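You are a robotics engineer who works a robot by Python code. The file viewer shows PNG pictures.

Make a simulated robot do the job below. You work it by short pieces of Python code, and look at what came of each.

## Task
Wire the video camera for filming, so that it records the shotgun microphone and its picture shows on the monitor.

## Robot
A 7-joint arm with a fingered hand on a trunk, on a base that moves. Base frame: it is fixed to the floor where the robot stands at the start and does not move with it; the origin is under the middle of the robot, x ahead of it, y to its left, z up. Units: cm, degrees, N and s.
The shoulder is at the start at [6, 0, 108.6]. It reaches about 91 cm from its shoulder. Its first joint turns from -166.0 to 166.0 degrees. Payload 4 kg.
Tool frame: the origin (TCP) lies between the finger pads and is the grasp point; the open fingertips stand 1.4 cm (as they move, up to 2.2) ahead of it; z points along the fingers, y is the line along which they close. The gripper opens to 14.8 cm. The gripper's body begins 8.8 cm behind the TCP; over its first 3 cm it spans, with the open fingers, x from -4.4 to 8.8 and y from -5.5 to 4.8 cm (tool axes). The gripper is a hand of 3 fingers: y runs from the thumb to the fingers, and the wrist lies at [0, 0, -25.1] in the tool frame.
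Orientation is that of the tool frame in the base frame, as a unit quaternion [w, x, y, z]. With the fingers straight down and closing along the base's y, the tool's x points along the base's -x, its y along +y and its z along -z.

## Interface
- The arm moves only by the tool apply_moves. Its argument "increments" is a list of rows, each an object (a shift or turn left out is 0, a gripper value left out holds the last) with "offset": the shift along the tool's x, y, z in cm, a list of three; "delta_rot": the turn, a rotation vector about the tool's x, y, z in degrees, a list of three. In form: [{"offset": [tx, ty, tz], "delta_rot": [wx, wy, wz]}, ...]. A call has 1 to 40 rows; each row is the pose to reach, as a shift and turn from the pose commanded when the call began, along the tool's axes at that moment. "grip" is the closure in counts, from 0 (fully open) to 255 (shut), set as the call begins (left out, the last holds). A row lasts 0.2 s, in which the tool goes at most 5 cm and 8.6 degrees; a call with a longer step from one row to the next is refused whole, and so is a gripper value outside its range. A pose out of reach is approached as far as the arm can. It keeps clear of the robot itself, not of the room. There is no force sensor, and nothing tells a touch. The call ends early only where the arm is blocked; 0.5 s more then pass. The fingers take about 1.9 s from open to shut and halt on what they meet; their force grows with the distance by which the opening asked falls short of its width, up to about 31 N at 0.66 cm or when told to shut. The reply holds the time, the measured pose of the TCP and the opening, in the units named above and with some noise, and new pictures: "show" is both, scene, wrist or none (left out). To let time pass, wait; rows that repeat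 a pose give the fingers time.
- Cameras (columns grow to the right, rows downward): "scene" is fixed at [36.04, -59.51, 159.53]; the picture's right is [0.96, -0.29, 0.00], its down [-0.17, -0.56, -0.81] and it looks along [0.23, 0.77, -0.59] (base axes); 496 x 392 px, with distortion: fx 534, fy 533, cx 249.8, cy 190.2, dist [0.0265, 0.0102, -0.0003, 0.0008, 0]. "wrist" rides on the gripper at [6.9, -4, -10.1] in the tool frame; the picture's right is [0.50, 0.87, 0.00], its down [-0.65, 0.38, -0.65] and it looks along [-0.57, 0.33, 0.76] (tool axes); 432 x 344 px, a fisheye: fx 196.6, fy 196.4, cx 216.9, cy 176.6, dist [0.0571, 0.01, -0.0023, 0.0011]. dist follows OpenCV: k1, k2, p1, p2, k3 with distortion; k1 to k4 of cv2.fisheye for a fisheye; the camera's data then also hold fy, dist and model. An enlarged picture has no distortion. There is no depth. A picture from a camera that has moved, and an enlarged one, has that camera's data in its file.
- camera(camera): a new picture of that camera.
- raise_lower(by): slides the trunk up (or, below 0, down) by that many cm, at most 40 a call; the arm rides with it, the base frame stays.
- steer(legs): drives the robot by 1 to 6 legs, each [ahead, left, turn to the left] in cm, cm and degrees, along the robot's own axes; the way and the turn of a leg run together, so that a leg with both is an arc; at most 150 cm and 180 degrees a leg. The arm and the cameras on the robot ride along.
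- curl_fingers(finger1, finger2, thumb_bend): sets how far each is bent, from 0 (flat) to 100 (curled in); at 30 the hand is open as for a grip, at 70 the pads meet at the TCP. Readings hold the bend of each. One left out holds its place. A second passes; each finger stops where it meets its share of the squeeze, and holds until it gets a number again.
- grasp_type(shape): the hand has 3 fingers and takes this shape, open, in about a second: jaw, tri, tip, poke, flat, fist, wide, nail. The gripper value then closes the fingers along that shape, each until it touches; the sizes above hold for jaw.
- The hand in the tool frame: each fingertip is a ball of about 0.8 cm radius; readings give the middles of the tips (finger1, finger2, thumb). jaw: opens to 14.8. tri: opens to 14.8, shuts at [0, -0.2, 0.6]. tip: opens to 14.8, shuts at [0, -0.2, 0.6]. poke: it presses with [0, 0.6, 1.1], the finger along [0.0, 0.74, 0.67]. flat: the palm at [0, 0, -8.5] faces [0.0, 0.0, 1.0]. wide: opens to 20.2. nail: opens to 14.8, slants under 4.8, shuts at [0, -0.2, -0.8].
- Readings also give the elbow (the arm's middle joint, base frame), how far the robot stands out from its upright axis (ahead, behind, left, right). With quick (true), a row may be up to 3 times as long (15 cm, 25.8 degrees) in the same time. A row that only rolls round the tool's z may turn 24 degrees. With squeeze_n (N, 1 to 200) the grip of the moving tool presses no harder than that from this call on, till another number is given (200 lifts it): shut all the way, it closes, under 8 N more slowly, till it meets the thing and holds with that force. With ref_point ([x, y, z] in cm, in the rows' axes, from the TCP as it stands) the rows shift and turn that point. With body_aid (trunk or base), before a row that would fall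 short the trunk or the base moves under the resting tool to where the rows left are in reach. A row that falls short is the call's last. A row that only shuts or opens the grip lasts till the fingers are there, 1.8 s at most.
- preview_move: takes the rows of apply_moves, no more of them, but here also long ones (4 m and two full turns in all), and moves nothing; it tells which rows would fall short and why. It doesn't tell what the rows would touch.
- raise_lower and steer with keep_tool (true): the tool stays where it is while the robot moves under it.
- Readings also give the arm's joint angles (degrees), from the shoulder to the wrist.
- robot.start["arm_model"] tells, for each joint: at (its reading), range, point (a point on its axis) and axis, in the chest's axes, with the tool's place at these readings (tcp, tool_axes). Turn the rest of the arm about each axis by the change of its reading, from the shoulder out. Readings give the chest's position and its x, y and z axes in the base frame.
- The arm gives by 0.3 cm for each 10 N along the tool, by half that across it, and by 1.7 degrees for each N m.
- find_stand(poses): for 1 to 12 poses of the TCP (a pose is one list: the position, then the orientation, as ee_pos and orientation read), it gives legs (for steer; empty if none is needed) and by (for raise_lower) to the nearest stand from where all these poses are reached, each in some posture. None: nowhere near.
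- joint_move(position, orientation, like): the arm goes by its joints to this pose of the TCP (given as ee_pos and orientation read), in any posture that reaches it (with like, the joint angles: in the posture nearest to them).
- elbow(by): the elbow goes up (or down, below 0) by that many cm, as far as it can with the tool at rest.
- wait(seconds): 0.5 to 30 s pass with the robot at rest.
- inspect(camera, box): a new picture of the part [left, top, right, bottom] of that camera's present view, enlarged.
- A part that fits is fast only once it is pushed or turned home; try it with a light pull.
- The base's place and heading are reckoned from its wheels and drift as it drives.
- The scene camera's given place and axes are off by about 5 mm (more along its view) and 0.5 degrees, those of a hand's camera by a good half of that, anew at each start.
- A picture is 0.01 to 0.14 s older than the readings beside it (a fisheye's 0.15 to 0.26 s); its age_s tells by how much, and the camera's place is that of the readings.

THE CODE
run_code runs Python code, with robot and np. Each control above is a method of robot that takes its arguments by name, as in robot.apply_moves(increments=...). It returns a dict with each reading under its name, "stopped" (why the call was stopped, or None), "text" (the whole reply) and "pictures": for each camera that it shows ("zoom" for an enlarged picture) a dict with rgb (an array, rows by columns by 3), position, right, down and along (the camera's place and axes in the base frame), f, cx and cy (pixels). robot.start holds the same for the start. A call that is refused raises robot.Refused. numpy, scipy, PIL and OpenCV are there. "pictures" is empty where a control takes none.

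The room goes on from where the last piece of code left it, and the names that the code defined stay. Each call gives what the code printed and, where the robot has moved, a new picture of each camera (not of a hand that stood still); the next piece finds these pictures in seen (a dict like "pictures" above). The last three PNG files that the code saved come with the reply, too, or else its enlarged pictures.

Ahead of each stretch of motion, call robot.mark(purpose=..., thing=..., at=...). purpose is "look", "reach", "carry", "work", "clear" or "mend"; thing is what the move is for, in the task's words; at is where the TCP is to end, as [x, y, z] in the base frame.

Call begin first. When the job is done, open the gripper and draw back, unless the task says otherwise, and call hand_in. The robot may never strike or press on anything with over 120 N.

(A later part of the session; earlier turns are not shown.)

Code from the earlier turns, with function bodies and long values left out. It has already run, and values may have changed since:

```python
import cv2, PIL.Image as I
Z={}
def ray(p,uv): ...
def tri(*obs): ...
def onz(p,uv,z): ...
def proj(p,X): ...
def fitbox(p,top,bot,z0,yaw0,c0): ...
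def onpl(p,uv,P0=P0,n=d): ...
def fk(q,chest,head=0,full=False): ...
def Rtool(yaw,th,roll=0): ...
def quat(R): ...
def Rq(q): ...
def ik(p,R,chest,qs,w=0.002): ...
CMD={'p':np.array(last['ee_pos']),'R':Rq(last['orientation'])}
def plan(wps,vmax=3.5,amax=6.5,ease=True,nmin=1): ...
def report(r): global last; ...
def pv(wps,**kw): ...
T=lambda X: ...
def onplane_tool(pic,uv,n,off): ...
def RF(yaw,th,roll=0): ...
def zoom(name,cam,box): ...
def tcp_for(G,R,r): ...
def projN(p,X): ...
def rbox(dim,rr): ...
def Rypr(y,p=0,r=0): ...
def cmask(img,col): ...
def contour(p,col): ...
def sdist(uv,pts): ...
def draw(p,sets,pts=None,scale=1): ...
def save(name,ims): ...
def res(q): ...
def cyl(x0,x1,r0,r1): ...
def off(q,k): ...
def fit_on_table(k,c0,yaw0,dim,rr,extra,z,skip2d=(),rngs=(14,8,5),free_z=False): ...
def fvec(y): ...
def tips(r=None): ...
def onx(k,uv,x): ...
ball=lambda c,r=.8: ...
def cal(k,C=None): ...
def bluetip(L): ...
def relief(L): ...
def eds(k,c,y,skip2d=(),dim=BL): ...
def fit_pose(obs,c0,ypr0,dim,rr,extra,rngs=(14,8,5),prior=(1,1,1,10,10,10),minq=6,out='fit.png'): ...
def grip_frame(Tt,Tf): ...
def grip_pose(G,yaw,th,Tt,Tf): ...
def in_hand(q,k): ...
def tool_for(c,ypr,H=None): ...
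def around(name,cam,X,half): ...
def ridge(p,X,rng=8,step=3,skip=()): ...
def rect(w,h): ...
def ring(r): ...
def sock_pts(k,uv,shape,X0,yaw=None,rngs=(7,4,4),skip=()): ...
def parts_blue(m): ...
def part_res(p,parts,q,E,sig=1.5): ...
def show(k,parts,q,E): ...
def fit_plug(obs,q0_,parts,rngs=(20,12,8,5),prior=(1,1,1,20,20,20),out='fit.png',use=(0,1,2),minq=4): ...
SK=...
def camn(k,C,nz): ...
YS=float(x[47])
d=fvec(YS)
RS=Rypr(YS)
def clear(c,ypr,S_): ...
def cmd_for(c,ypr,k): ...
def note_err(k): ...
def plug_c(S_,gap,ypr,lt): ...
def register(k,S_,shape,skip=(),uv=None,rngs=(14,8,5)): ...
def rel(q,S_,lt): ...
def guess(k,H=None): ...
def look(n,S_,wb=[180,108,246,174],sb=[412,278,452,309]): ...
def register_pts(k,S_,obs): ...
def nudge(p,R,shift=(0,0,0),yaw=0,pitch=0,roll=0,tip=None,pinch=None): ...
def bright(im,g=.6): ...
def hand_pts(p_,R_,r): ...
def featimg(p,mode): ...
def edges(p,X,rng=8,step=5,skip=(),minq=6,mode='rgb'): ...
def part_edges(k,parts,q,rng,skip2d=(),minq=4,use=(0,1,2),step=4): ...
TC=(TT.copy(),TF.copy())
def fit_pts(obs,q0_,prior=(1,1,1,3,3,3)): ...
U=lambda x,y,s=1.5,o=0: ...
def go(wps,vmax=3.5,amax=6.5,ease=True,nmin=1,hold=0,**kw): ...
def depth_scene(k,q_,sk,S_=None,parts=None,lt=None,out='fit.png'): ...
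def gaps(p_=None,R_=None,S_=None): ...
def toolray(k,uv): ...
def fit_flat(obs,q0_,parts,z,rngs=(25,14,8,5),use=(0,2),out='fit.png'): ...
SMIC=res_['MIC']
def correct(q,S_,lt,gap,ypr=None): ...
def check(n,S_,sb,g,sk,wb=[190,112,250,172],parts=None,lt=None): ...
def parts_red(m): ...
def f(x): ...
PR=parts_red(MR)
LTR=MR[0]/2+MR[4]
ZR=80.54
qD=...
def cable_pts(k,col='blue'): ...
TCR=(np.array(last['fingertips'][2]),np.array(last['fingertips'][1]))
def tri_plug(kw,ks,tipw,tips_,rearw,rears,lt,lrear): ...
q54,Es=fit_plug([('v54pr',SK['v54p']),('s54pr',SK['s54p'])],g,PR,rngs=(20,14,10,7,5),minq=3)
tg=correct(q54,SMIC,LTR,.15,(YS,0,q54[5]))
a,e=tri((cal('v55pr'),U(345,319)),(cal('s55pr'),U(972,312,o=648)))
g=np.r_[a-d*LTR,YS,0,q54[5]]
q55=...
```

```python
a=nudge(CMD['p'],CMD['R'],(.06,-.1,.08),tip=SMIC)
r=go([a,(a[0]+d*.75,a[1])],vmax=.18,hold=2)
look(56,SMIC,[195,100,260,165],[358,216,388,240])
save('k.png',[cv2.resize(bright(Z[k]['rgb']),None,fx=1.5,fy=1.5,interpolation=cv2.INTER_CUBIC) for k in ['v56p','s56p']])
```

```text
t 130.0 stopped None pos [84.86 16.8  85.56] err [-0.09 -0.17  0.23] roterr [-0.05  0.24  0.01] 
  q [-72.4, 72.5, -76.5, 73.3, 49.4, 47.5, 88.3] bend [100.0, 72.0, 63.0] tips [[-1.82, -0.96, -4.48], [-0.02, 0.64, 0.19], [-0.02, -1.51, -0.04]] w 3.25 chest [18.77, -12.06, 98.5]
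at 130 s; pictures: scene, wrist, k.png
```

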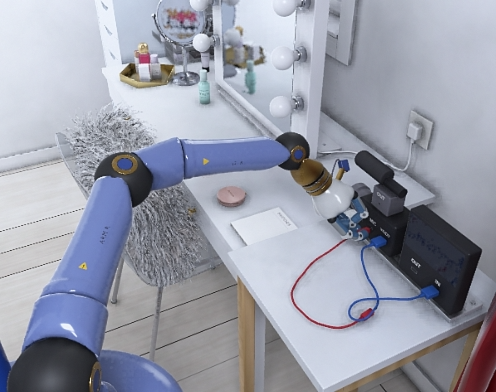

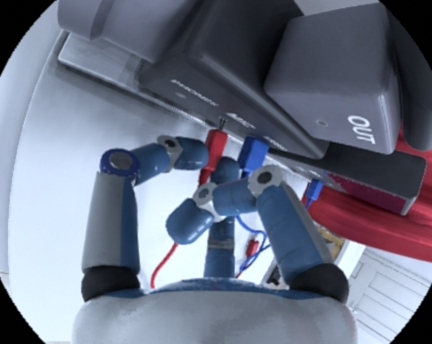

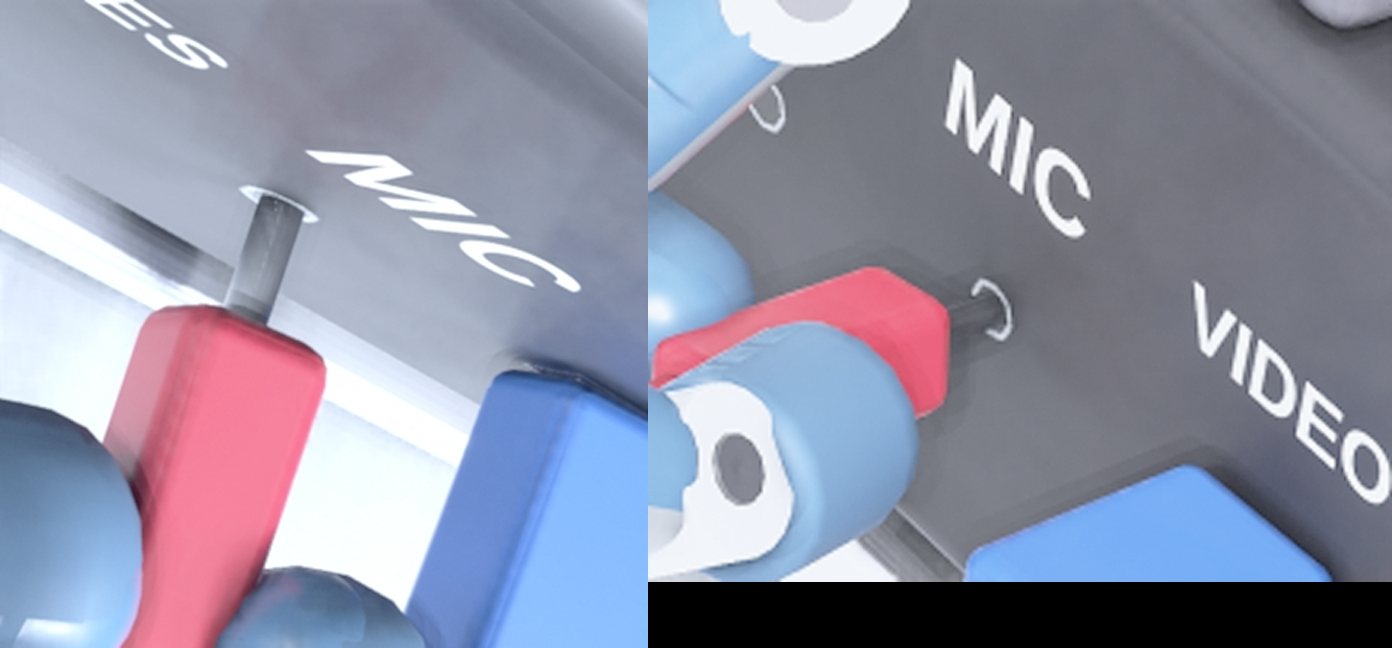

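```python
register_pts('v56p',SMIC,[((0,0),U(279,204))]);register_pts('s56p',SMIC,[((0,0),U(992.5,310,o=648))])
SK['v56p']=[[(0,260),(65,280),(97,340),(95,432),(0,432)]];SK['s56p']=[[(0,255),(70,215),(120,212),(165,240),(185,300),(150,388),(0,388)]]
q56,Es=fit_plug([('v56pr',SK['v56p']),('s56pr',SK['s56p'])],np.r_[plug_c(SMIC,-.55,(YS,0,0),LTR),YS,0,-10],PR,rngs=(14,10,7,5),minq=3,use=(0,),out='fit0.png');t=rel(q56,SMIC,LTR)
r=go([nudge(CMD['p'],CMD['R'],(.9,0,0),pitch=1.5,tip=SMIC)],vmax=.25,hold=2)
look(57,SMIC,[190,110,255,175],[358,216,388,240]);gaps(S_=SMIC)
save('k.png',[cv2.resize(bright(Z[k]['rgb']),None,fx=1.5,fy=1.5,interpolation=cv2.INTER_CUBIC) for k in ['v57p','s57p']])
```

```text
v56p shift [-0.02  0.03 -0.02] 0.0
s56p shift [-0.03  0.01 -0.01] 0.0
tip rel. socket (in, left, up) [0.49 0.02 0.04] yaw 1.7 pitch -2.2 roll -11.0
t 131.7 stopped None pos [85.68 17.08 85.48] err [-0.16 -0.04  0.15] roterr [0.09 0.16 0.04] 
  q [-72.0, 73.1, -76.5, 72.7, 49.7, 46.2, 89.1] bend [100.0, 72.0, 63.0] tips [[-1.82, -0.96, -4.48], [-0.12, 0.77, 0.16], [0.02, -1.53, -0.23]] w 3.22 chest [18.78, -12.02, 98.48]
camera gap 0.97 [-2.07  8.38 11.41] knuckle gap 1.53 [-2.53  0.04  5.73]
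at 132 s; pictures: scene, wrist, fit0.png, k.png
```

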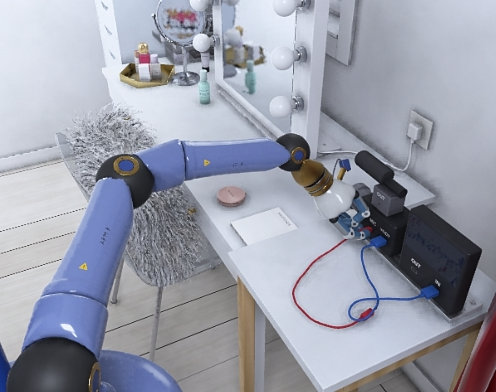

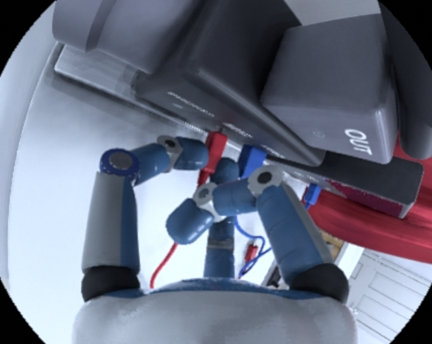

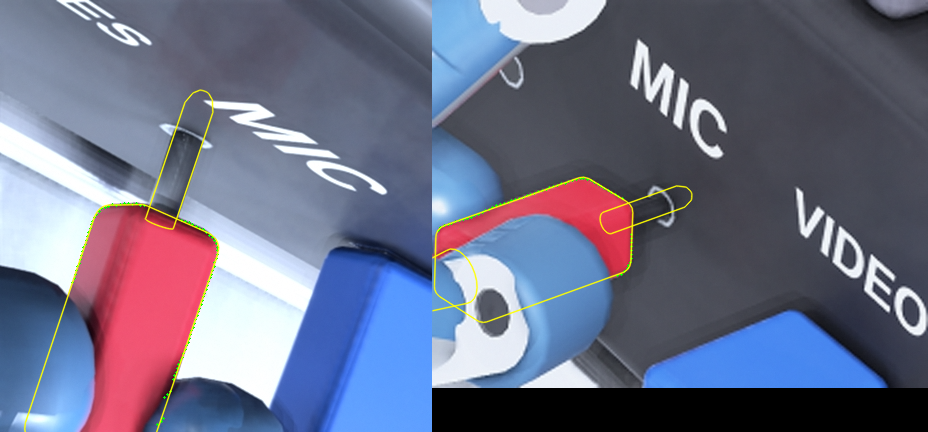

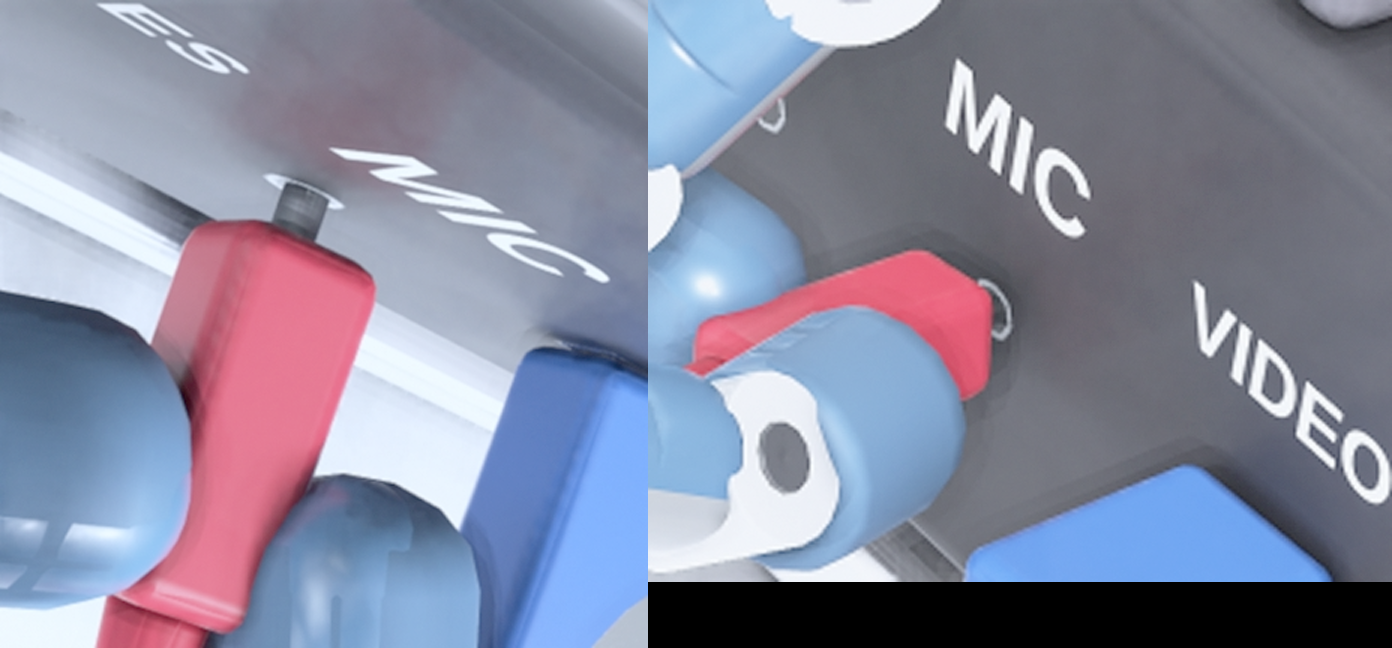

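```python
register_pts('v57p',SMIC,[((0,0),U(304,192))]);register_pts('s57p',SMIC,[((0,0),U(992.5,310,o=648))])
SK['v57p']=[[(0,185),(95,215),(130,270),(128,345),(90,400),(0,410)]];SK['s57p']=[[(0,250),(90,212),(145,198),(195,222),(215,285),(170,388),(0,388)]]
q57,Es=fit_plug([('v57pr',SK['v57p']),('s57pr',SK['s57p'])],np.r_[plug_c(SMIC,-1.05,(YS,0,0),LTR),YS,0,-10],PR,rngs=(14,10,7,5),minq=3,use=(0,),out='fit0.png');t=rel(q57,SMIC,LTR);print((tips()-q57[:3])@Rypr(*q57[3:]))
```

```text
v57p shift [0.1  0.05 0.  ] 0.0
s57p shift [-0.03  0.01 -0.01] 0.0
tip rel. socket (in, left, up) [ 1.03 -0.05  0.12] yaw -1.9 pitch 1.0 roll -10.1
[[-4.56  1.15  2.98]
 [-0.59 -1.18  0.48]
 [-0.63  1.16  0.46]]
at 132 s; pictures: fit0.png
```

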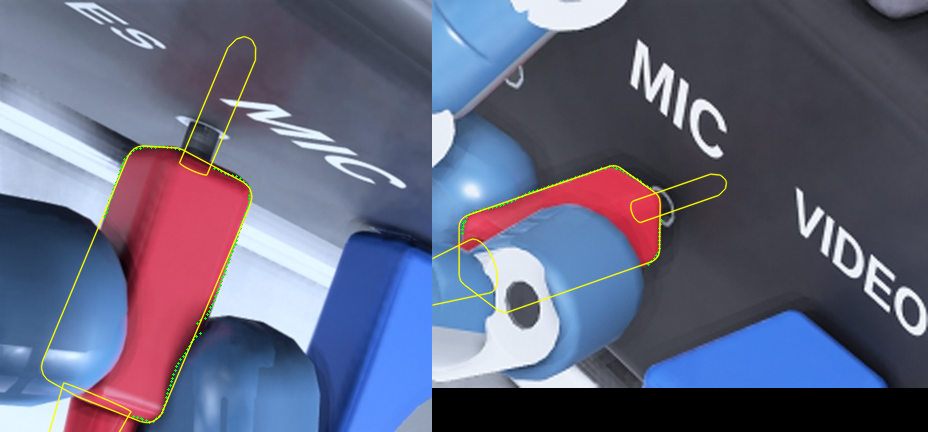

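```python
import inspect as _i
robot.mark(purpose="work",thing="red plug into the camera's MIC socket",at=[86.4,17.15,85.35])
go([nudge(CMD['p'],CMD['R'],(.6,-.08,0.03),pitch=1,tip=SMIC)],vmax=.2,hold=2)
look(58,SMIC,[190,110,255,175],[358,216,388,240]);gaps(S_=SMIC)
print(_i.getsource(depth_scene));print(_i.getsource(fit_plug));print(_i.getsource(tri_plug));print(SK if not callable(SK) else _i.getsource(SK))
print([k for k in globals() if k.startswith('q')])
```

```text
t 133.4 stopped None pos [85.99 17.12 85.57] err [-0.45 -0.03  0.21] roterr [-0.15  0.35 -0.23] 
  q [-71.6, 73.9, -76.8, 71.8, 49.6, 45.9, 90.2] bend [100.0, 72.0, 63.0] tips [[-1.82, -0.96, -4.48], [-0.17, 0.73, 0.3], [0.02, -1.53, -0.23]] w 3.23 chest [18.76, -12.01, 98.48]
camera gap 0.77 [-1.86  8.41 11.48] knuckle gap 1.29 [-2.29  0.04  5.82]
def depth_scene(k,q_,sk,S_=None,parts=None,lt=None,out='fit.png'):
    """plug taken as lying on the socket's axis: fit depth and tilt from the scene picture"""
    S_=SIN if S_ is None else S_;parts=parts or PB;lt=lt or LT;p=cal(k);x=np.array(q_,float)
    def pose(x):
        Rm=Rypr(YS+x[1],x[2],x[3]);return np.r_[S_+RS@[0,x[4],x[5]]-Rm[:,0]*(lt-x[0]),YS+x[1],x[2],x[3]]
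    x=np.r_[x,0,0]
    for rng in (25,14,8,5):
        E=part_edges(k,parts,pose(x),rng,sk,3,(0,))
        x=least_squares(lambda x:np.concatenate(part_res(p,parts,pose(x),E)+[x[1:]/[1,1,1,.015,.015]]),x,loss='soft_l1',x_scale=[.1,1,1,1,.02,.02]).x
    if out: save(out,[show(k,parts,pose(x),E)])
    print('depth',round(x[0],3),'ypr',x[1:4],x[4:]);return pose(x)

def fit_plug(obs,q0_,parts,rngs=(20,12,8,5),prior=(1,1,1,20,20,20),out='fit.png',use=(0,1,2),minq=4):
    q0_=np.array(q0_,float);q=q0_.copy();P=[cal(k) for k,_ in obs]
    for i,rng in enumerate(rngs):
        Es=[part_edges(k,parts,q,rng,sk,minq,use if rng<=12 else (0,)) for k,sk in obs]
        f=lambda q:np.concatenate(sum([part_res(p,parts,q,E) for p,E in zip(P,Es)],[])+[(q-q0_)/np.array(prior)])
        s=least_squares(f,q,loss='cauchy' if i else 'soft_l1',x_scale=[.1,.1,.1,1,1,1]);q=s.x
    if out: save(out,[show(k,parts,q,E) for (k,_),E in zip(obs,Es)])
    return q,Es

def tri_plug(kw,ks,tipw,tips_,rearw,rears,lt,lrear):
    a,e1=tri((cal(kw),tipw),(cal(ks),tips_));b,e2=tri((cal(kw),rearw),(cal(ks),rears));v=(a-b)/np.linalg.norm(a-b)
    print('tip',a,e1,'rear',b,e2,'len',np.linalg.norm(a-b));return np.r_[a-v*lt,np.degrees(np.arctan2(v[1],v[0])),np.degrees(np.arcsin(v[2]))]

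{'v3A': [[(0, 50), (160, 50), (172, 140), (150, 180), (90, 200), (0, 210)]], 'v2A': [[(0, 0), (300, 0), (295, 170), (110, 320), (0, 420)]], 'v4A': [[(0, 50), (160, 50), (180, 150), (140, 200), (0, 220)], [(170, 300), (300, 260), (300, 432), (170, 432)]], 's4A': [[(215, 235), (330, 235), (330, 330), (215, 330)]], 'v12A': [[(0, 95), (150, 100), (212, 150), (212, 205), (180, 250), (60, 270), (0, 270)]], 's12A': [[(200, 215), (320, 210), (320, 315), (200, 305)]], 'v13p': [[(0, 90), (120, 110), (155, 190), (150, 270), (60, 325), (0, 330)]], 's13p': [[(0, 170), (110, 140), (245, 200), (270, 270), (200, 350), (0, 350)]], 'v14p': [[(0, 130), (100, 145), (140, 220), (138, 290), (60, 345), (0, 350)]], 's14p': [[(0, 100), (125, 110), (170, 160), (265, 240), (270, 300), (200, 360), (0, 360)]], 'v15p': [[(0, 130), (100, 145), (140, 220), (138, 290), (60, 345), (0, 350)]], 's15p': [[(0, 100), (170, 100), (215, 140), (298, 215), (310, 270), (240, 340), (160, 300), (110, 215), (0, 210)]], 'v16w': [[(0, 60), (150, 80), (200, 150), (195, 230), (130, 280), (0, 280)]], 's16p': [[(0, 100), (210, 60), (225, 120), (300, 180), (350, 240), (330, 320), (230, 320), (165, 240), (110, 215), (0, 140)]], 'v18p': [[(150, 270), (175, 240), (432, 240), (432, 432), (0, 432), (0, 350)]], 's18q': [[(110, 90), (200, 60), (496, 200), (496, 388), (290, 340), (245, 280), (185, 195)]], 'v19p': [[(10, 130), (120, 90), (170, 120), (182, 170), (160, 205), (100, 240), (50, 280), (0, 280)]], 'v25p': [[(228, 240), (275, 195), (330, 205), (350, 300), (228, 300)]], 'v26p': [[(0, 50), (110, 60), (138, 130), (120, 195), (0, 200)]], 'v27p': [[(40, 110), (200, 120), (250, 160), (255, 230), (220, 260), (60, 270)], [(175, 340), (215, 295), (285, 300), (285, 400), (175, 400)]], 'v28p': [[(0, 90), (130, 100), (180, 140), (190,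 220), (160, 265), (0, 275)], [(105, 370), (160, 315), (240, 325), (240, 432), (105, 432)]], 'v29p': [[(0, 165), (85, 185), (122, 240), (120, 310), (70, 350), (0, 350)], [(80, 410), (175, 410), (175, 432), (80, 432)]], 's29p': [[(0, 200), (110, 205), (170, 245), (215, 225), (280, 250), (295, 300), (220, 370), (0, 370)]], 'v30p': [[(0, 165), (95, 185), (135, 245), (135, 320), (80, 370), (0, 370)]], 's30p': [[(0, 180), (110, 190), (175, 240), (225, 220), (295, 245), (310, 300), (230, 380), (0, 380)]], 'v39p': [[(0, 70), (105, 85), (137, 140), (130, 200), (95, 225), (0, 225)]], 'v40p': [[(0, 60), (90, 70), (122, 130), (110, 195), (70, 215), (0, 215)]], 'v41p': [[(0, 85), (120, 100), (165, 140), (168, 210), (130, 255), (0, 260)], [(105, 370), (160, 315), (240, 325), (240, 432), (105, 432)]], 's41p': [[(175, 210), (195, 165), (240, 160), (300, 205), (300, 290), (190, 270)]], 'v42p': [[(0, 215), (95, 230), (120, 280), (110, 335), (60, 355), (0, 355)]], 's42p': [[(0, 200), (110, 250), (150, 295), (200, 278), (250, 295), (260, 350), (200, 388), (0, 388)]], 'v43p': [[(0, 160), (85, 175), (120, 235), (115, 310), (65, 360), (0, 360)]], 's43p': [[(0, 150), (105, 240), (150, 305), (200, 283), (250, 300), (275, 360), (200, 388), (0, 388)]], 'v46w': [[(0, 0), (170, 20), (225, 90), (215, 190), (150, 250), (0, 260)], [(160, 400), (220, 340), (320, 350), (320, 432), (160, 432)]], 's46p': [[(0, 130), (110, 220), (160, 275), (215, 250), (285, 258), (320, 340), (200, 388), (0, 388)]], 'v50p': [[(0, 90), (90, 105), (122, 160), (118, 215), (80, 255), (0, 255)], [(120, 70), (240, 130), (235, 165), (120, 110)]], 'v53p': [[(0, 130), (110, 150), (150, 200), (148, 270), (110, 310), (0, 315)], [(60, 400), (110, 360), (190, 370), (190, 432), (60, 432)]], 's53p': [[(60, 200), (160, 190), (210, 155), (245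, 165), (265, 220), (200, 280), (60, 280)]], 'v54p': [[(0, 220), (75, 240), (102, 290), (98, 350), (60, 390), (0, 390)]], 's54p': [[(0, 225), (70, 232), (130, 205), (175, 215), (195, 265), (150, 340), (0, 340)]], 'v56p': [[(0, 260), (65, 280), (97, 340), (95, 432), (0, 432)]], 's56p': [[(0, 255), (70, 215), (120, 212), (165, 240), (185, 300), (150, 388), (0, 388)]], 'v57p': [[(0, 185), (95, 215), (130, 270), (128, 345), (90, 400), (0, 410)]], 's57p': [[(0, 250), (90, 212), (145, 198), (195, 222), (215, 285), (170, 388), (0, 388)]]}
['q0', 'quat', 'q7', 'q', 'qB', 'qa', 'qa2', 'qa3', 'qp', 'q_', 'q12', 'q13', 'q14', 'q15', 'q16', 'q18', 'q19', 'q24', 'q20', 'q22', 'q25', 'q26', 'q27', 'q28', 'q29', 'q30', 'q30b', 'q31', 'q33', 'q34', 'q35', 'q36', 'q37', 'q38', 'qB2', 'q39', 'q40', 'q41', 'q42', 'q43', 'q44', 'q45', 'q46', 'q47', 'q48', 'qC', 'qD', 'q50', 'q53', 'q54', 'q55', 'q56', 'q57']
at 133 s; pictures: scene, wrist, k.png
```

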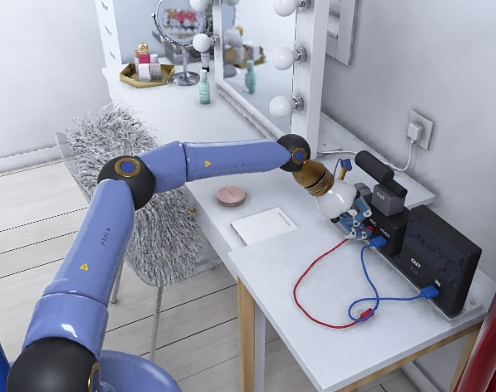

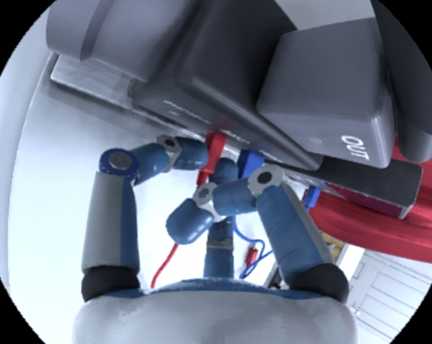

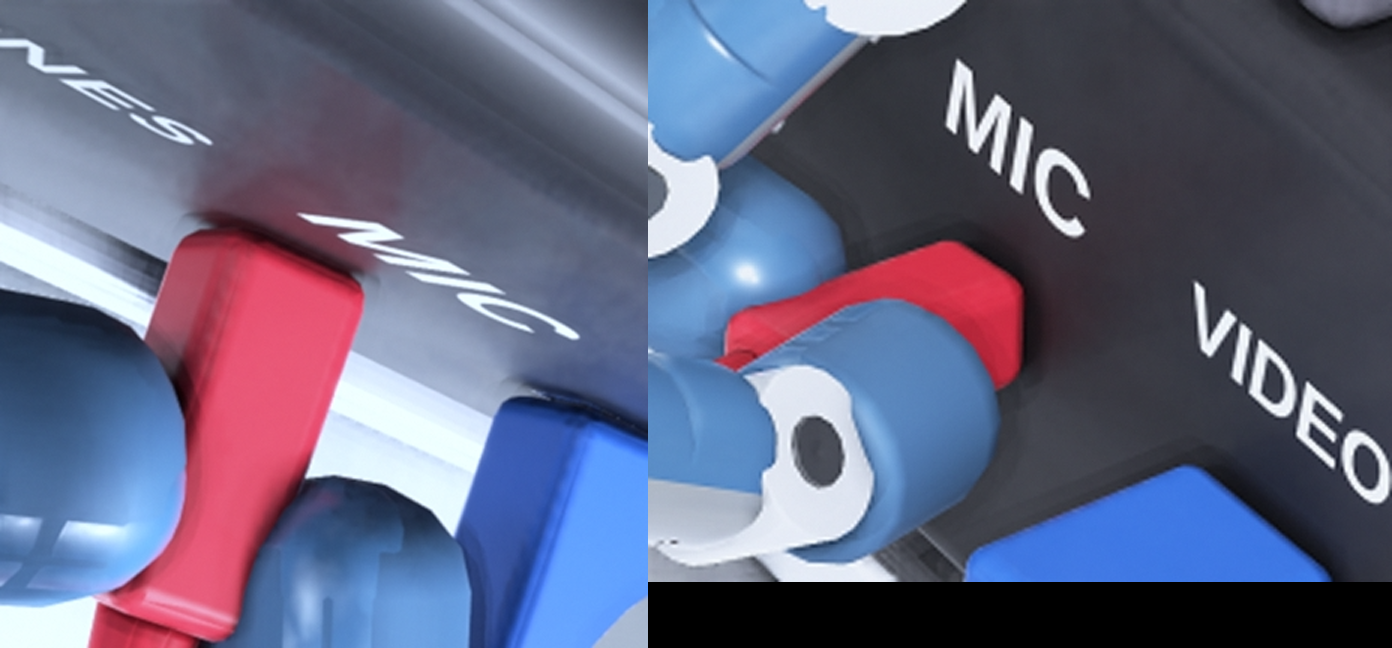

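```python
SK['s58p']=[[(0,250),(90,215),(155,195),(205,215),(238,290),(225,340),(170,388),(0,388)]]
SK['v58p']=[[(0,185),(90,205),(128,270),(128,345),(90,400),(0,410)]]
q58=depth_scene('s58p',[1.4,-1,0,-10],SK['s58p'],S_=SMIC,parts=PR,lt=LTR,out='fit0.png')
q58b,_=fit_plug([('v58p',SK['v58p']),('s58p',SK['s58p'])],q58,PR);rel(q58b,SMIC,LTR)
print((tips()-q58[:3])@Rypr(*q58[3:]))
```

```text
depth 1.458 ypr [-0.23 -0.36 -6.16] [0.02 0.02]
tip rel. socket (in, left, up) [ 1.3  -0.03  0.1 ] yaw -1.5 pitch 1.8 roll -7.3
[[-4.7   1.52  2.87]
 [-0.72 -1.14  0.52]
 [-0.71  1.19  0.48]]
at 133 s; pictures: fit0.png, fit.png
```

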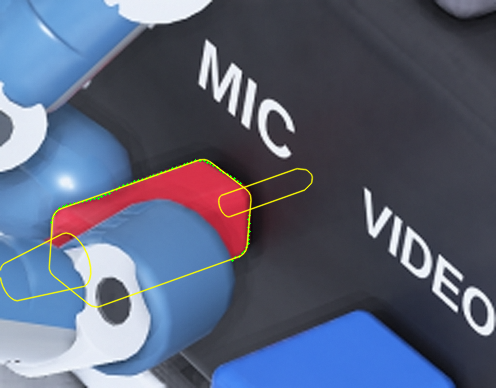

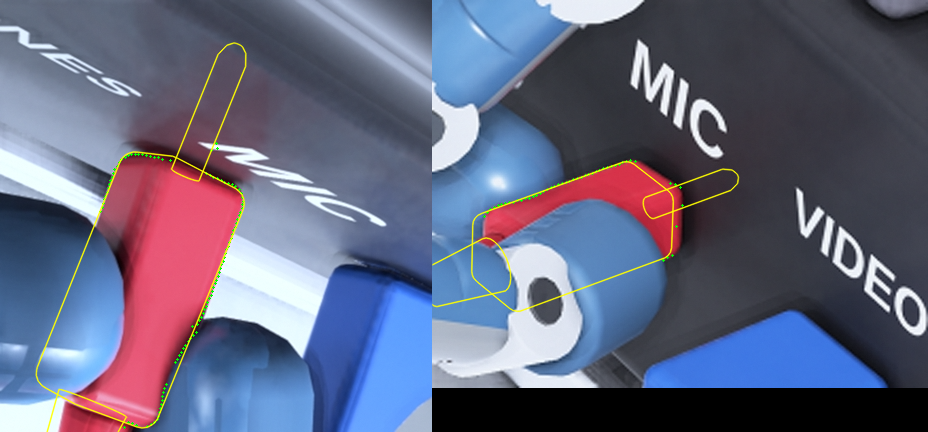

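```python
robot.mark(purpose="work",thing="light pull on the red plug in MIC",at=[85.8,16.8,85.4])
go([nudge(CMD['p'],CMD['R'],(-.65,-.2,0.0),tip=SMIC)],vmax=.25,hold=2)
look(59,SMIC,[190,110,255,175],[358,216,388,240]);gaps(S_=SMIC)
q59=depth_scene('s59p',[1.4,-1,0,-10],SK['s58p'],S_=SMIC,parts=PR,lt=LTR,out='fit0.png')
print((tips()-q59[:3])@Rypr(*q59[3:]))
```

```text
t 134.9 stopped None pos [85.85 16.9  85.46] err [0.01 0.06 0.1 ] roterr [-0.17  0.01 -0.06] 
  q [-72.4, 73.4, -76.6, 73.5, 49.7, 44.7, 89.4] bend [100.0, 72.0, 63.0] tips [[-1.82, -0.96, -4.48], [-0.16, 0.57, 0.15], [0.06, -1.62, -0.1]] w 3.28 chest [18.83, -12.03, 98.37]
camera gap 1.04 [-2.13  8.23 11.36] knuckle gap 1.49 [-2.49 -0.14  5.71]
depth 1.46 ypr [ 1.74  0.78 -8.1 ] [0. 0.]
[[-4.79  1.45  2.93]
 [-0.98 -1.05  0.52]
 [-0.73  1.15  0.36]]
at 135 s; pictures: scene, wrist, k.png, fit0.png
```

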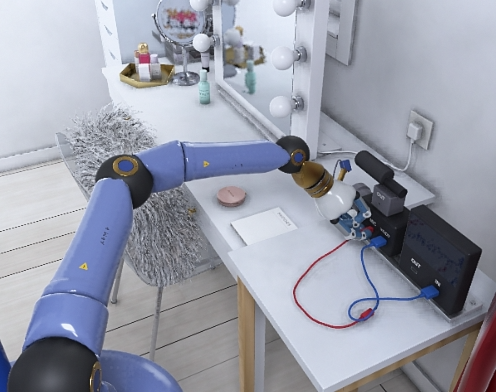

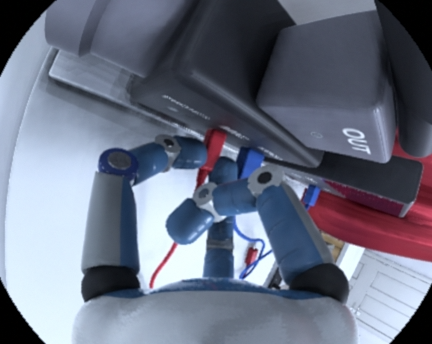

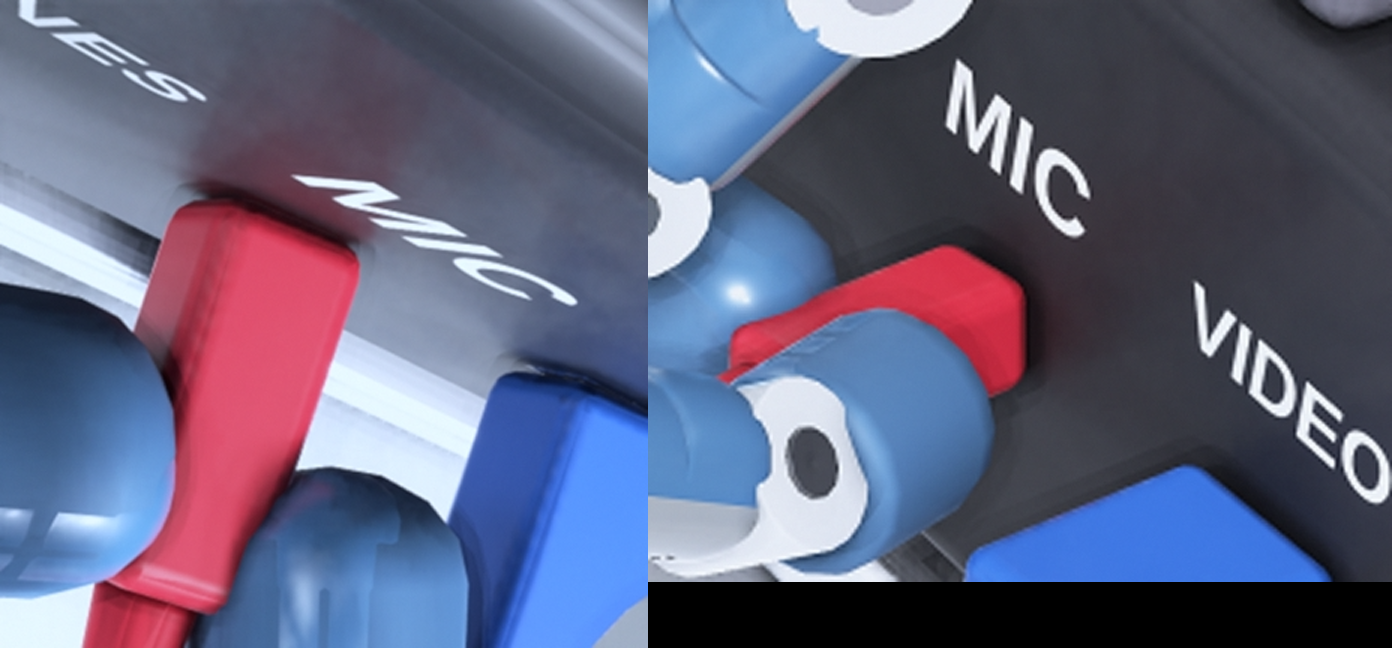

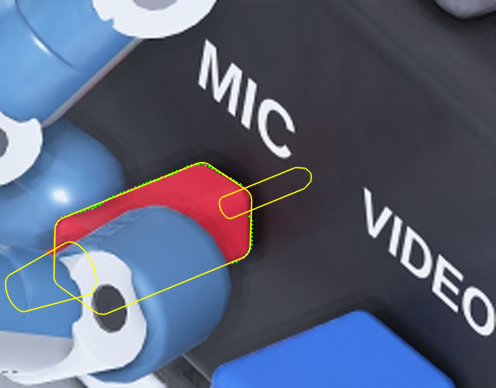

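```python
zoom('s60a','scene',[280,230,450,345]);zoom('s60b','scene',[345,295,390,330]);zoom('v60b','wrist',[215,215,285,285])
save('k.png',[cv2.resize(Z[k]['rgb'],None,fx=1.5,fy=1.5,interpolation=cv2.INTER_CUBIC) for k in ['s60a','s60b']])
save('k2.png',[cv2.resize(Z[k]['rgb'],None,fx=1.5,fy=1.5,interpolation=cv2.INTER_CUBIC) for k in ['v60b']])
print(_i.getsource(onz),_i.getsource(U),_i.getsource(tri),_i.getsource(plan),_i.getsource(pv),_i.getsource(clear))
```

```text
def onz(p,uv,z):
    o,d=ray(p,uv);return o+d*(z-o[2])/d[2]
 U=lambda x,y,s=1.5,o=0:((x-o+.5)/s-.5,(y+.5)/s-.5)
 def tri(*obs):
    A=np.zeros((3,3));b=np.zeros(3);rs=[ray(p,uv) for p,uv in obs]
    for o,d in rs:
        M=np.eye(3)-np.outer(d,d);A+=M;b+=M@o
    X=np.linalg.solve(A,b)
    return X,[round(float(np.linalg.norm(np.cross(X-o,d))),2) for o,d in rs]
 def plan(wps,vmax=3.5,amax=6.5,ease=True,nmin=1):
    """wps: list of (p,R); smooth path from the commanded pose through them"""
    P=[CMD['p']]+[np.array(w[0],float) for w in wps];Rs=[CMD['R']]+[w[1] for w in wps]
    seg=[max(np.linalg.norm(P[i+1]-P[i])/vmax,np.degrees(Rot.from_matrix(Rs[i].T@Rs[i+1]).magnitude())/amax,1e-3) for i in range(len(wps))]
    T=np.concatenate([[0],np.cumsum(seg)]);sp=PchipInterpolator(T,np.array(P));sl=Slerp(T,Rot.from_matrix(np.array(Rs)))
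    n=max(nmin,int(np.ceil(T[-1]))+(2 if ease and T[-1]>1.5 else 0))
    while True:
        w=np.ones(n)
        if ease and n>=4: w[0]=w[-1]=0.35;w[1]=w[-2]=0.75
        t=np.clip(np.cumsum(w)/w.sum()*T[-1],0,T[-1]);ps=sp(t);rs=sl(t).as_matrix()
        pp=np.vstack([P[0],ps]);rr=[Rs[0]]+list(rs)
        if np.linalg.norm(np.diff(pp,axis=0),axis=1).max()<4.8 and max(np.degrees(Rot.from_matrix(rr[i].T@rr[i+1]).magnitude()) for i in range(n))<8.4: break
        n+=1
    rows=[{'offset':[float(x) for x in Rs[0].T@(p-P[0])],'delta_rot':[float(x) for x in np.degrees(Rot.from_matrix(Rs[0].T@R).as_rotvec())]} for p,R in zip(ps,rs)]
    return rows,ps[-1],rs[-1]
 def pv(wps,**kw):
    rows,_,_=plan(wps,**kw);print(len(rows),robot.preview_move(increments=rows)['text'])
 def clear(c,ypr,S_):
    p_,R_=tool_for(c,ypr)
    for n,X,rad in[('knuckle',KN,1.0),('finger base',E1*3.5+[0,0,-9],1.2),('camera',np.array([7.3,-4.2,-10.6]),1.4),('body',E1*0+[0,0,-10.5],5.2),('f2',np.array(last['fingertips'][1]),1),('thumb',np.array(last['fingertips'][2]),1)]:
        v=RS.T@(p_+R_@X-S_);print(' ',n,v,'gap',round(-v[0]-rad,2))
at 135 s; pictures: k.png, k2.png
```

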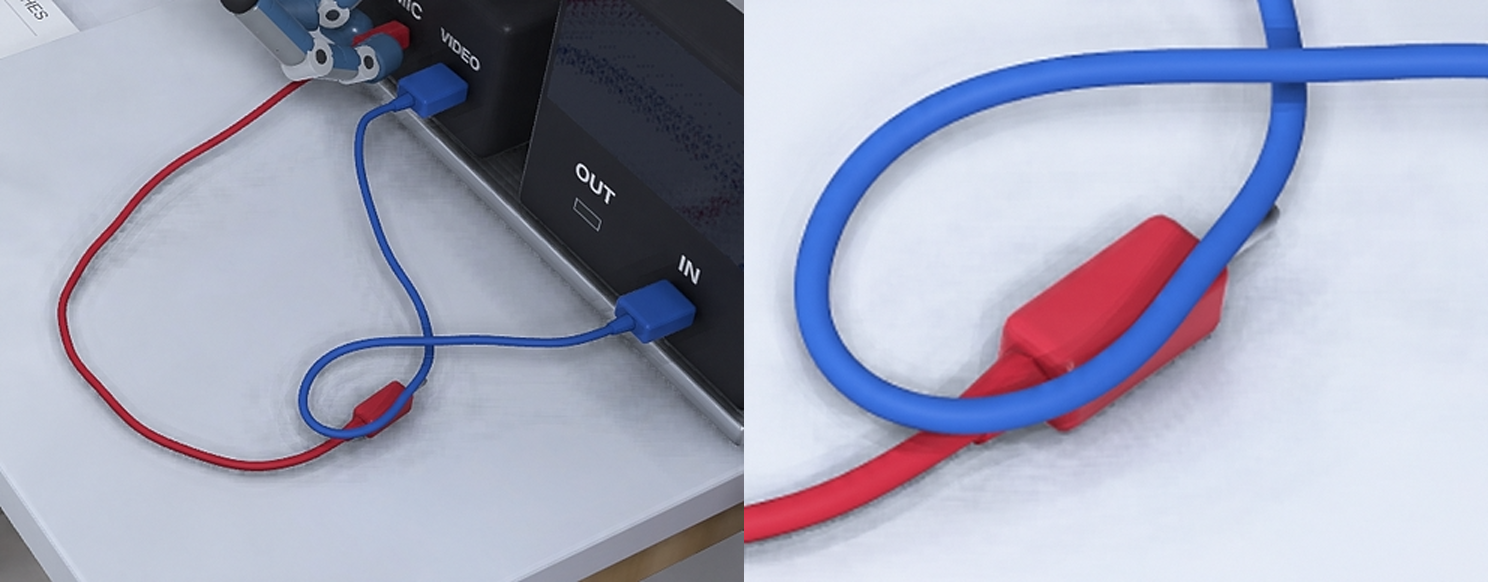

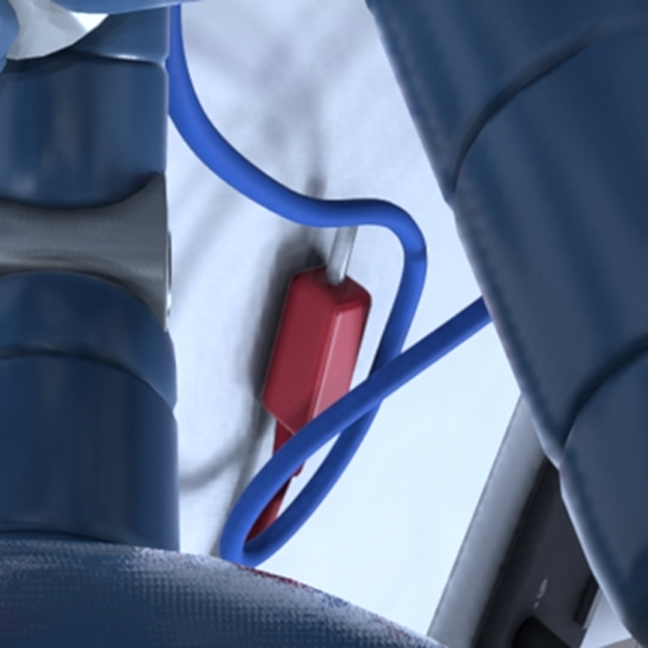

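```python
from scipy.interpolate import splprep,splev
def curve(pts,n=400):
    pts=np.array(pts,float);t,_=splprep(pts.T,s=0,k=3);return np.array(splev(np.linspace(0,1,n),t)).T
sB=[U(x,y,1.5,744) for x,y in [(1275,0),(1288,70),(1283,140),(1240,225),(1180,300),(1120,365),(1050,402),(970,416),(890,405),(832,358),(812,290),(830,210),(890,138),(970,93),(1070,73),(1200,64),(1350,63),(1485,60)]]
wB=[U(x,y) for x,y in [(172,10),(178,85),(215,155),(275,200),(330,213),(385,214),(412,250),(402,315),(372,400),(335,462),(285,525),(248,552),(236,535),(255,495),(295,450),(350,408),(420,358),(490,308)]]
cs=curve(sB,60);cw=curve(wB,500);ps,pw=cal('s60b'),cal('v60b')
def rays(p,c): 
    r=[ray(p,u) for u in c];return r[0][0],np.array([x[1] for x in r])
o1,D1=rays(ps,cs);o2,D2=rays(pw,cw)
for i,d1 in enumerate(D1):
    n=np.cross(d1,D2);n/=np.linalg.norm(n,axis=1)[:,None];e=n@(o2-o1);j=np.where(np.diff(np.sign(e)))[0]
    print(i,[(int(k),tri((ps,cs[i]),(pw,cw[k]))[0].round(1).tolist()) for k in j], '' if len(j) else (int(abs(e).argmin()),round(abs(e).min(),2)))
qD0=np.r_[onz(ps,U(1115,310,1.5,744),80.9)[:2],ZR,25,0,0];print(qD0,qD)
```

```text
0 [(491, [80.4, 0.9, 83.8])] 
1 [(491, [80.3, 0.6, 83.7])] 
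2 [(490, [80.2, 0.4, 83.5])] 
3 [(159, [81.0, 1.2, 81.9]), (166, [80.9, 1.1, 82.1]), (489, [80.2, 0.1, 83.4])] 
4 [(153, [81.0, 1.1, 81.6]), (173, [80.7, 0.7, 82.1]), (487, [80.0, -0.2, 83.2])] 
5 [(148, [80.9, 0.9, 81.4]), (179, [80.5, 0.4, 82.1]), (484, [79.9, -0.4, 83.0])] 
6 [(142, [80.7, 0.8, 81.1]), (185, [80.2, 0.1, 82.0]), (480, [79.7, -0.6, 82.9])] 
7 [(137, [80.6, 0.7, 80.8]), (191, [80.0, -0.2, 82.0]), (475, [79.5, -0.7, 82.7])] 
8 [(131, [80.4, 0.7, 80.5]), (198, [79.7, -0.4, 81.9]), (470, [79.3, -0.9, 82.5])] 
9 [(5, [82.0, 3.0, 77.2]), (124, [80.3, 0.6, 80.2]), (204, [79.4, -0.6, 81.8]), (464, [79.1, -1.0, 82.3])] 
10 [(15, [81.6, 2.7, 77.2]), (115, [80.1, 0.7, 79.9]), (211, [79.1, -0.8, 81.8]), (458, [78.8, -1.1, 82.2])] 
11 [(26, [81.2, 2.4, 77.3]), (104, [80.0, 0.8, 79.4]), (219, [78.8, -1.0, 81.7]), (452, [78.6, -1.2, 82.0])] 
12 [(41, [80.8, 2.0, 77.5]), (89, [80.0, 1.0, 78.8]), (226, [78.5, -1.1, 81.7]), (446, [78.3, -1.3, 81.8])] 
13 [(233, [78.2, -1.3, 81.6]), (441, [78.1, -1.4, 81.7])] 
14 [(239, [77.9, -1.5, 81.5]), (435, [77.9, -1.5, 81.5])] 
15 [(246, [77.6, -1.6, 81.5]), (429, [77.6, -1.5, 81.4])] 
16 [(253, [77.3, -1.7, 81.4]), (423, [77.4, -1.6, 81.2])] 
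17 [(260, [77.0, -1.8, 81.3]), (416, [77.1, -1.6, 81.1])] 
18 [(268, [76.6, -1.8, 81.3]), (409, [76.8, -1.5, 80.9])] 
19 [(276, [76.3, -1.8, 81.3]), (401, [76.5, -1.5, 80.8])] 
20 [(284, [76.0, -1.8, 81.2]), (394, [76.3, -1.4, 80.7])] 
21 [(292, [75.7, -1.7, 81.2]), (386, [76.0, -1.3, 80.7])] 
22 [(300, [75.5, -1.6, 81.2]), (378, [75.7, -1.2, 80.6])] 
23 [(308, [75.2, -1.5, 81.1]), (370, [75.4, -1.1, 80.6])] 
24 [(314, [74.9, -1.3, 81.2]), (363, [75.1, -0.9, 80.6])] 
25 [(320, [74.7, -1.1, 81.2]), (357, [74.9, -0.7, 80.7])] 
26 [(325, [74.5, -0.9, 81.2]), (350, [74.7, -0.5, 80.8])] 
27 [(333, [74.4, -0.6, 81.2]), (342, [74.5, -0.4, 81.0])] 
28 [] (338, np.float64(0.11))
29 [] (338, np.float64(0.19))
30 [] (338, np.float64(0.22))
31 [] (338, np.float64(0.19))
32 [] (338, np.float64(0.12))
33 [(335, [75.0, 0.9, 82.0]), (339, [75.0, 1.0, 81.9])] 
34 [(327, [75.2, 1.0, 82.3]), (348, [75.4, 1.3, 81.9])] 
35 [(322, [75.4, 1.1, 82.4]), (354, [75.6, 1.5, 82.0])] 
36 [(316, [75.7, 1.2, 82.6]), (360, [75.9, 1.6, 82.1])] 
37 [(311, [76.0, 1.3, 82.7]), (367, [76.2, 1.7, 82.2])] 
38 [(304, [76.3, 1.3, 82.8]), (375, [76.5, 1.7, 82.3])] 
39 [(296, [76.6, 1.4, 82.8]), (383, [76.8, 1.7, 82.4])] 
40 [(286, [76.9, 1.4, 82.9]), (392, [77.1, 1.7, 82.5])] 
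41 [(277, [77.2, 1.3, 83.0]), (400, [77.4, 1.6, 82.6])] 
42 [(268, [77.5, 1.3, 83.0]), (409, [77.7, 1.5, 82.7])] 
43 [(259, [77.8, 1.2, 83.0]), (417, [77.9, 1.4, 82.8])] 
44 [(249, [78.2, 1.2, 83.0]), (426, [78.2, 1.3, 82.9])] 
45 [(240, [78.5, 1.2, 83.0]), (434, [78.5, 1.2, 82.9])] 
46 [(230, [78.8, 1.1, 82.9]), (443, [78.8, 1.0, 83.0])] 
47 [(28, [81.4, 4.3, 78.9]), (102, [80.4, 2.8, 80.7]), (220, [79.2, 1.1, 82.9]), (451, [79.0, 0.9, 83.1])] 
48 [(12, [81.9, 4.5, 78.6]), (117, [80.5, 2.4, 81.1]), (210, [79.5, 1.1, 82.8]), (460, [79.3, 0.8, 83.2])] 
49 [(128, [80.6, 2.1, 81.4]), (200, [79.9, 1.1, 82.7]), (468, [79.5, 0.6, 83.3])] 
50 [(138, [80.8, 1.9, 81.6]), (190, [80.2, 1.0, 82.6]), (476, [79.8, 0.5, 83.3])] 
51 [(148, [81.0, 1.6, 81.8]), (179, [80.6, 1.1, 82.5]), (484, [80.0, 0.4, 83.4])] 
52 [(492, [80.3, 0.2, 83.5])] 
53 [] (499, np.float64(0.07))
54 [] (499, np.float64(0.36))
55 [] (499, np.float64(0.65))
56 [] (499, np.float64(0.95))
57 [] (499, np.float64(1.24))
58 [] (499, np.float64(1.53))
59 [] (499, np.float64(1.83))
[77.99 -0.53 80.54 25.    0.    0.  ] [77.79  0.54 80.54 27.29  0.    0.  ]
at 135 s; pictures: none, as the robot has not moved
```

```python
print(TCR,TC); print(PR if len(str(PR))<1500 else str(PR)[:1500])
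robot.mark(purpose="clear",thing="red plug in the camera's MIC socket",at=[84,16,88])
r=robot.curl_fingers(thumb_bend=52.3);report(r)
print((tips()-q59[:3])@RS)
look(60,SMIC,[190,110,255,175],[358,216,388,240])
```

```text
(array([-0.01, -3.18,  0.01]), array([-0.2 ,  0.1 ,  0.27])) (array([-0.02, -3.66,  0.08]), array([-0.8 ,  0.55,  0.63]))
[array([[-1.19, -0.41, -0.21],
       [-1.23, -0.37, -0.22],
       [-1.15, -0.38, -0.22],
       ...,
       [ 1.02,  0.39,  0.39],
       [ 1.2 ,  0.21,  0.39],
       [ 1.2 ,  0.39,  0.21]], shape=(1008, 3)), array([[ 1.32,  0.16,  0.  ],
       [ 1.32,  0.15,  0.04],
       [ 1.32,  0.14,  0.08],
       [ 1.32,  0.11,  0.11],
       [ 1.32,  0.08,  0.14],
       [ 1.32,  0.04,  0.15],
       [ 1.32,  0.  ,  0.16],
       [ 1.32, -0.04,  0.15],
       [ 1.32, -0.08,  0.14],
       [ 1.32, -0.11,  0.11],
       [ 1.32, -0.14,  0.08],
       [ 1.32, -0.15,  0.04],
       [ 1.32, -0.16,  0.  ],
       [ 1.32, -0.15, -0.04],
       [ 1.32, -0.14, -0.08],
       [ 1.32, -0.11, -0.11],
       [ 1.32, -0.08, -0.14],
       [ 1.32, -0.04, -0.15],
       [ 1.32, -0.  , -0.16],
       [ 1.32,  0.04, -0.15],
       [ 1.32,  0.08, -0.14],
       [ 1.32,  0.11, -0.11],
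       [ 1.32,  0.14, -0.08],
       [ 1.32,  0.15, -0.04],
       [ 2.63,  0.16,  0.  ],
       [ 2.63,  0.15,  0.04],
       [ 2.63,  0.14,  0.08],
       [ 2.63,  0.11,  0.11],
       [ 2.63,  0.08,  0.14],
       [ 2.63,  0.04,  0.15],
       [ 2.63,  0.  ,  0.16],
       [ 2.63, -0.04,  0.15],
       [ 2.63, -0.08,  0.14],
       [ 2.63, -0.11,  0.11],
       [ 2.63, -0.14,  0.08],
       [ 2.63, -0.15,  0.04],
       [ 2.63, -0.16,  0.  ],
       [ 2.63, -0.15, -0.04],
       [ 2.63, -0.14, -0.08],
       [ 2.63, -0.11, -0.11],
       [ 2.63, -0.08, -0.14],
       [ 2.63, -0.04, -0.15],
       [ 2.63, -0.  , -0.16]
t 136.2 stopped None pos [85.84 16.73 85.47] err [ 0.   -0.11  0.11] roterr [-0.2  -0.03 -0.31] 
  q [-72.3, 73.4, -76.6, 73.6, 49.7, 44.7, 89.3] bend [100.0, 73.0, 41.0] tips [[-1.82, -0.96, -4.48], [-0.19, 0.46, 0.12], [-0.01, -3.35, 0.19]] w 4.07 chest [18.83, -12.04, 98.36]
[[-4.91  1.55  2.63]
 [-1.03 -1.05  0.62]
 [-0.55  2.5  -0.68]]
at 136 s; pictures: scene, wrist, k.png
```

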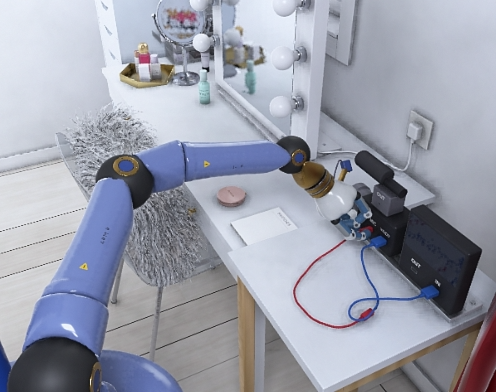

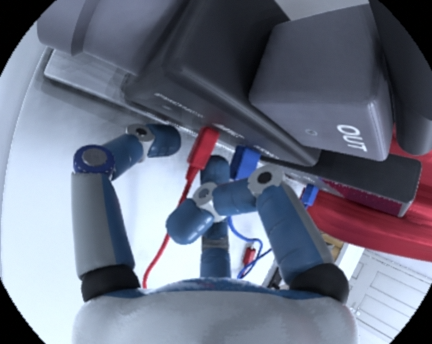

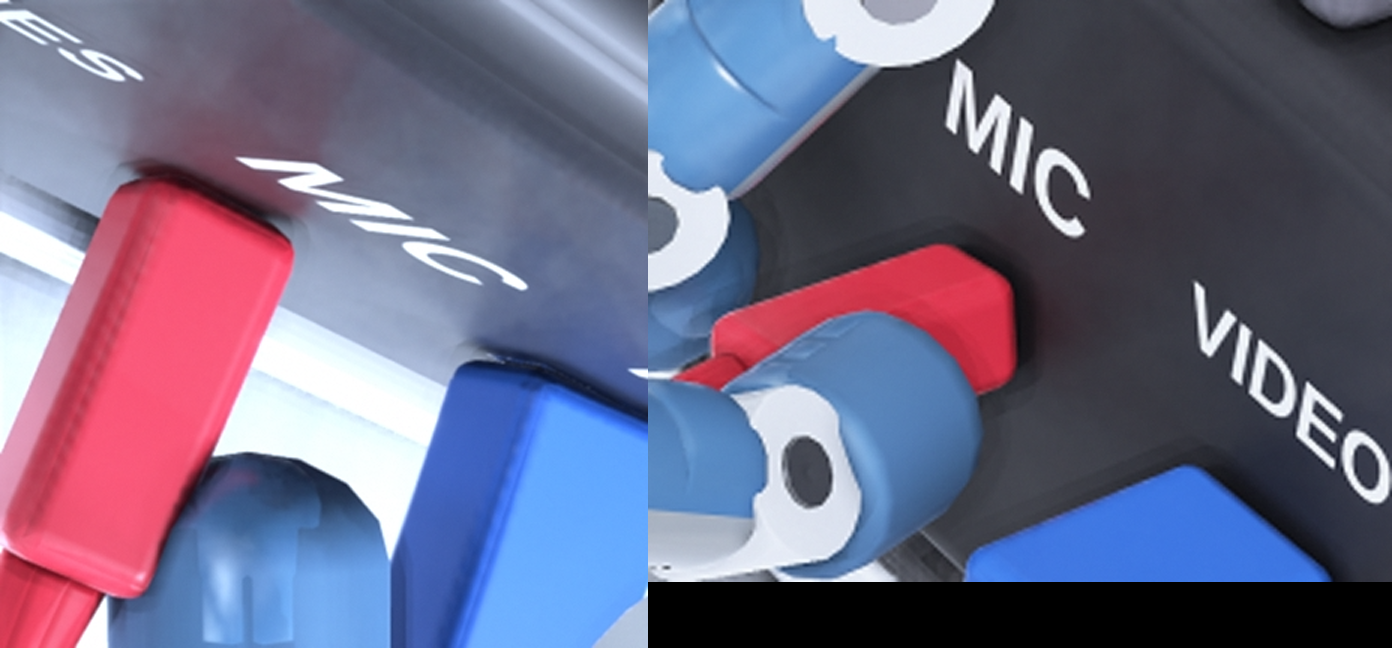

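```python
zoom('v60q','wrist',[175,110,240,175]);zoom('s60q','scene',[358,216,388,240])
SK['s60q']=[[(0,260),(90,222),(150,203),(200,225),(226,290),(215,340),(170,388),(0,388)]]
q60=depth_scene('s60q',[1.4,-1,0,-10],SK['s60q'],S_=SMIC,parts=PR,lt=LTR,out='fit0.png')
q60b,_=fit_plug([('v60q',[]),('s60q',SK['s60q'])],q60,PR);rel(q60b,SMIC,LTR)
print([ (P.min(0),P.max(0)) for P in PR])
```

```text
depth 1.385 ypr [ -1.89   0.28 -12.2 ] [0.02 0.02]
tip rel. socket (in, left, up) [ 1.41 -0.01  0.02] yaw -3.1 pitch 1.8 roll -4.1
[(array([-1.37, -0.57, -0.57]), array([1.37, 0.57, 0.57])), (array([ 1.32, -0.16, -0.16]), array([2.8 , 0.16, 0.16])), (array([-2.38, -0.39, -0.39]), array([-1.32,  0.39,  0.39]))]
at 136 s; pictures: fit0.png, fit.png
```

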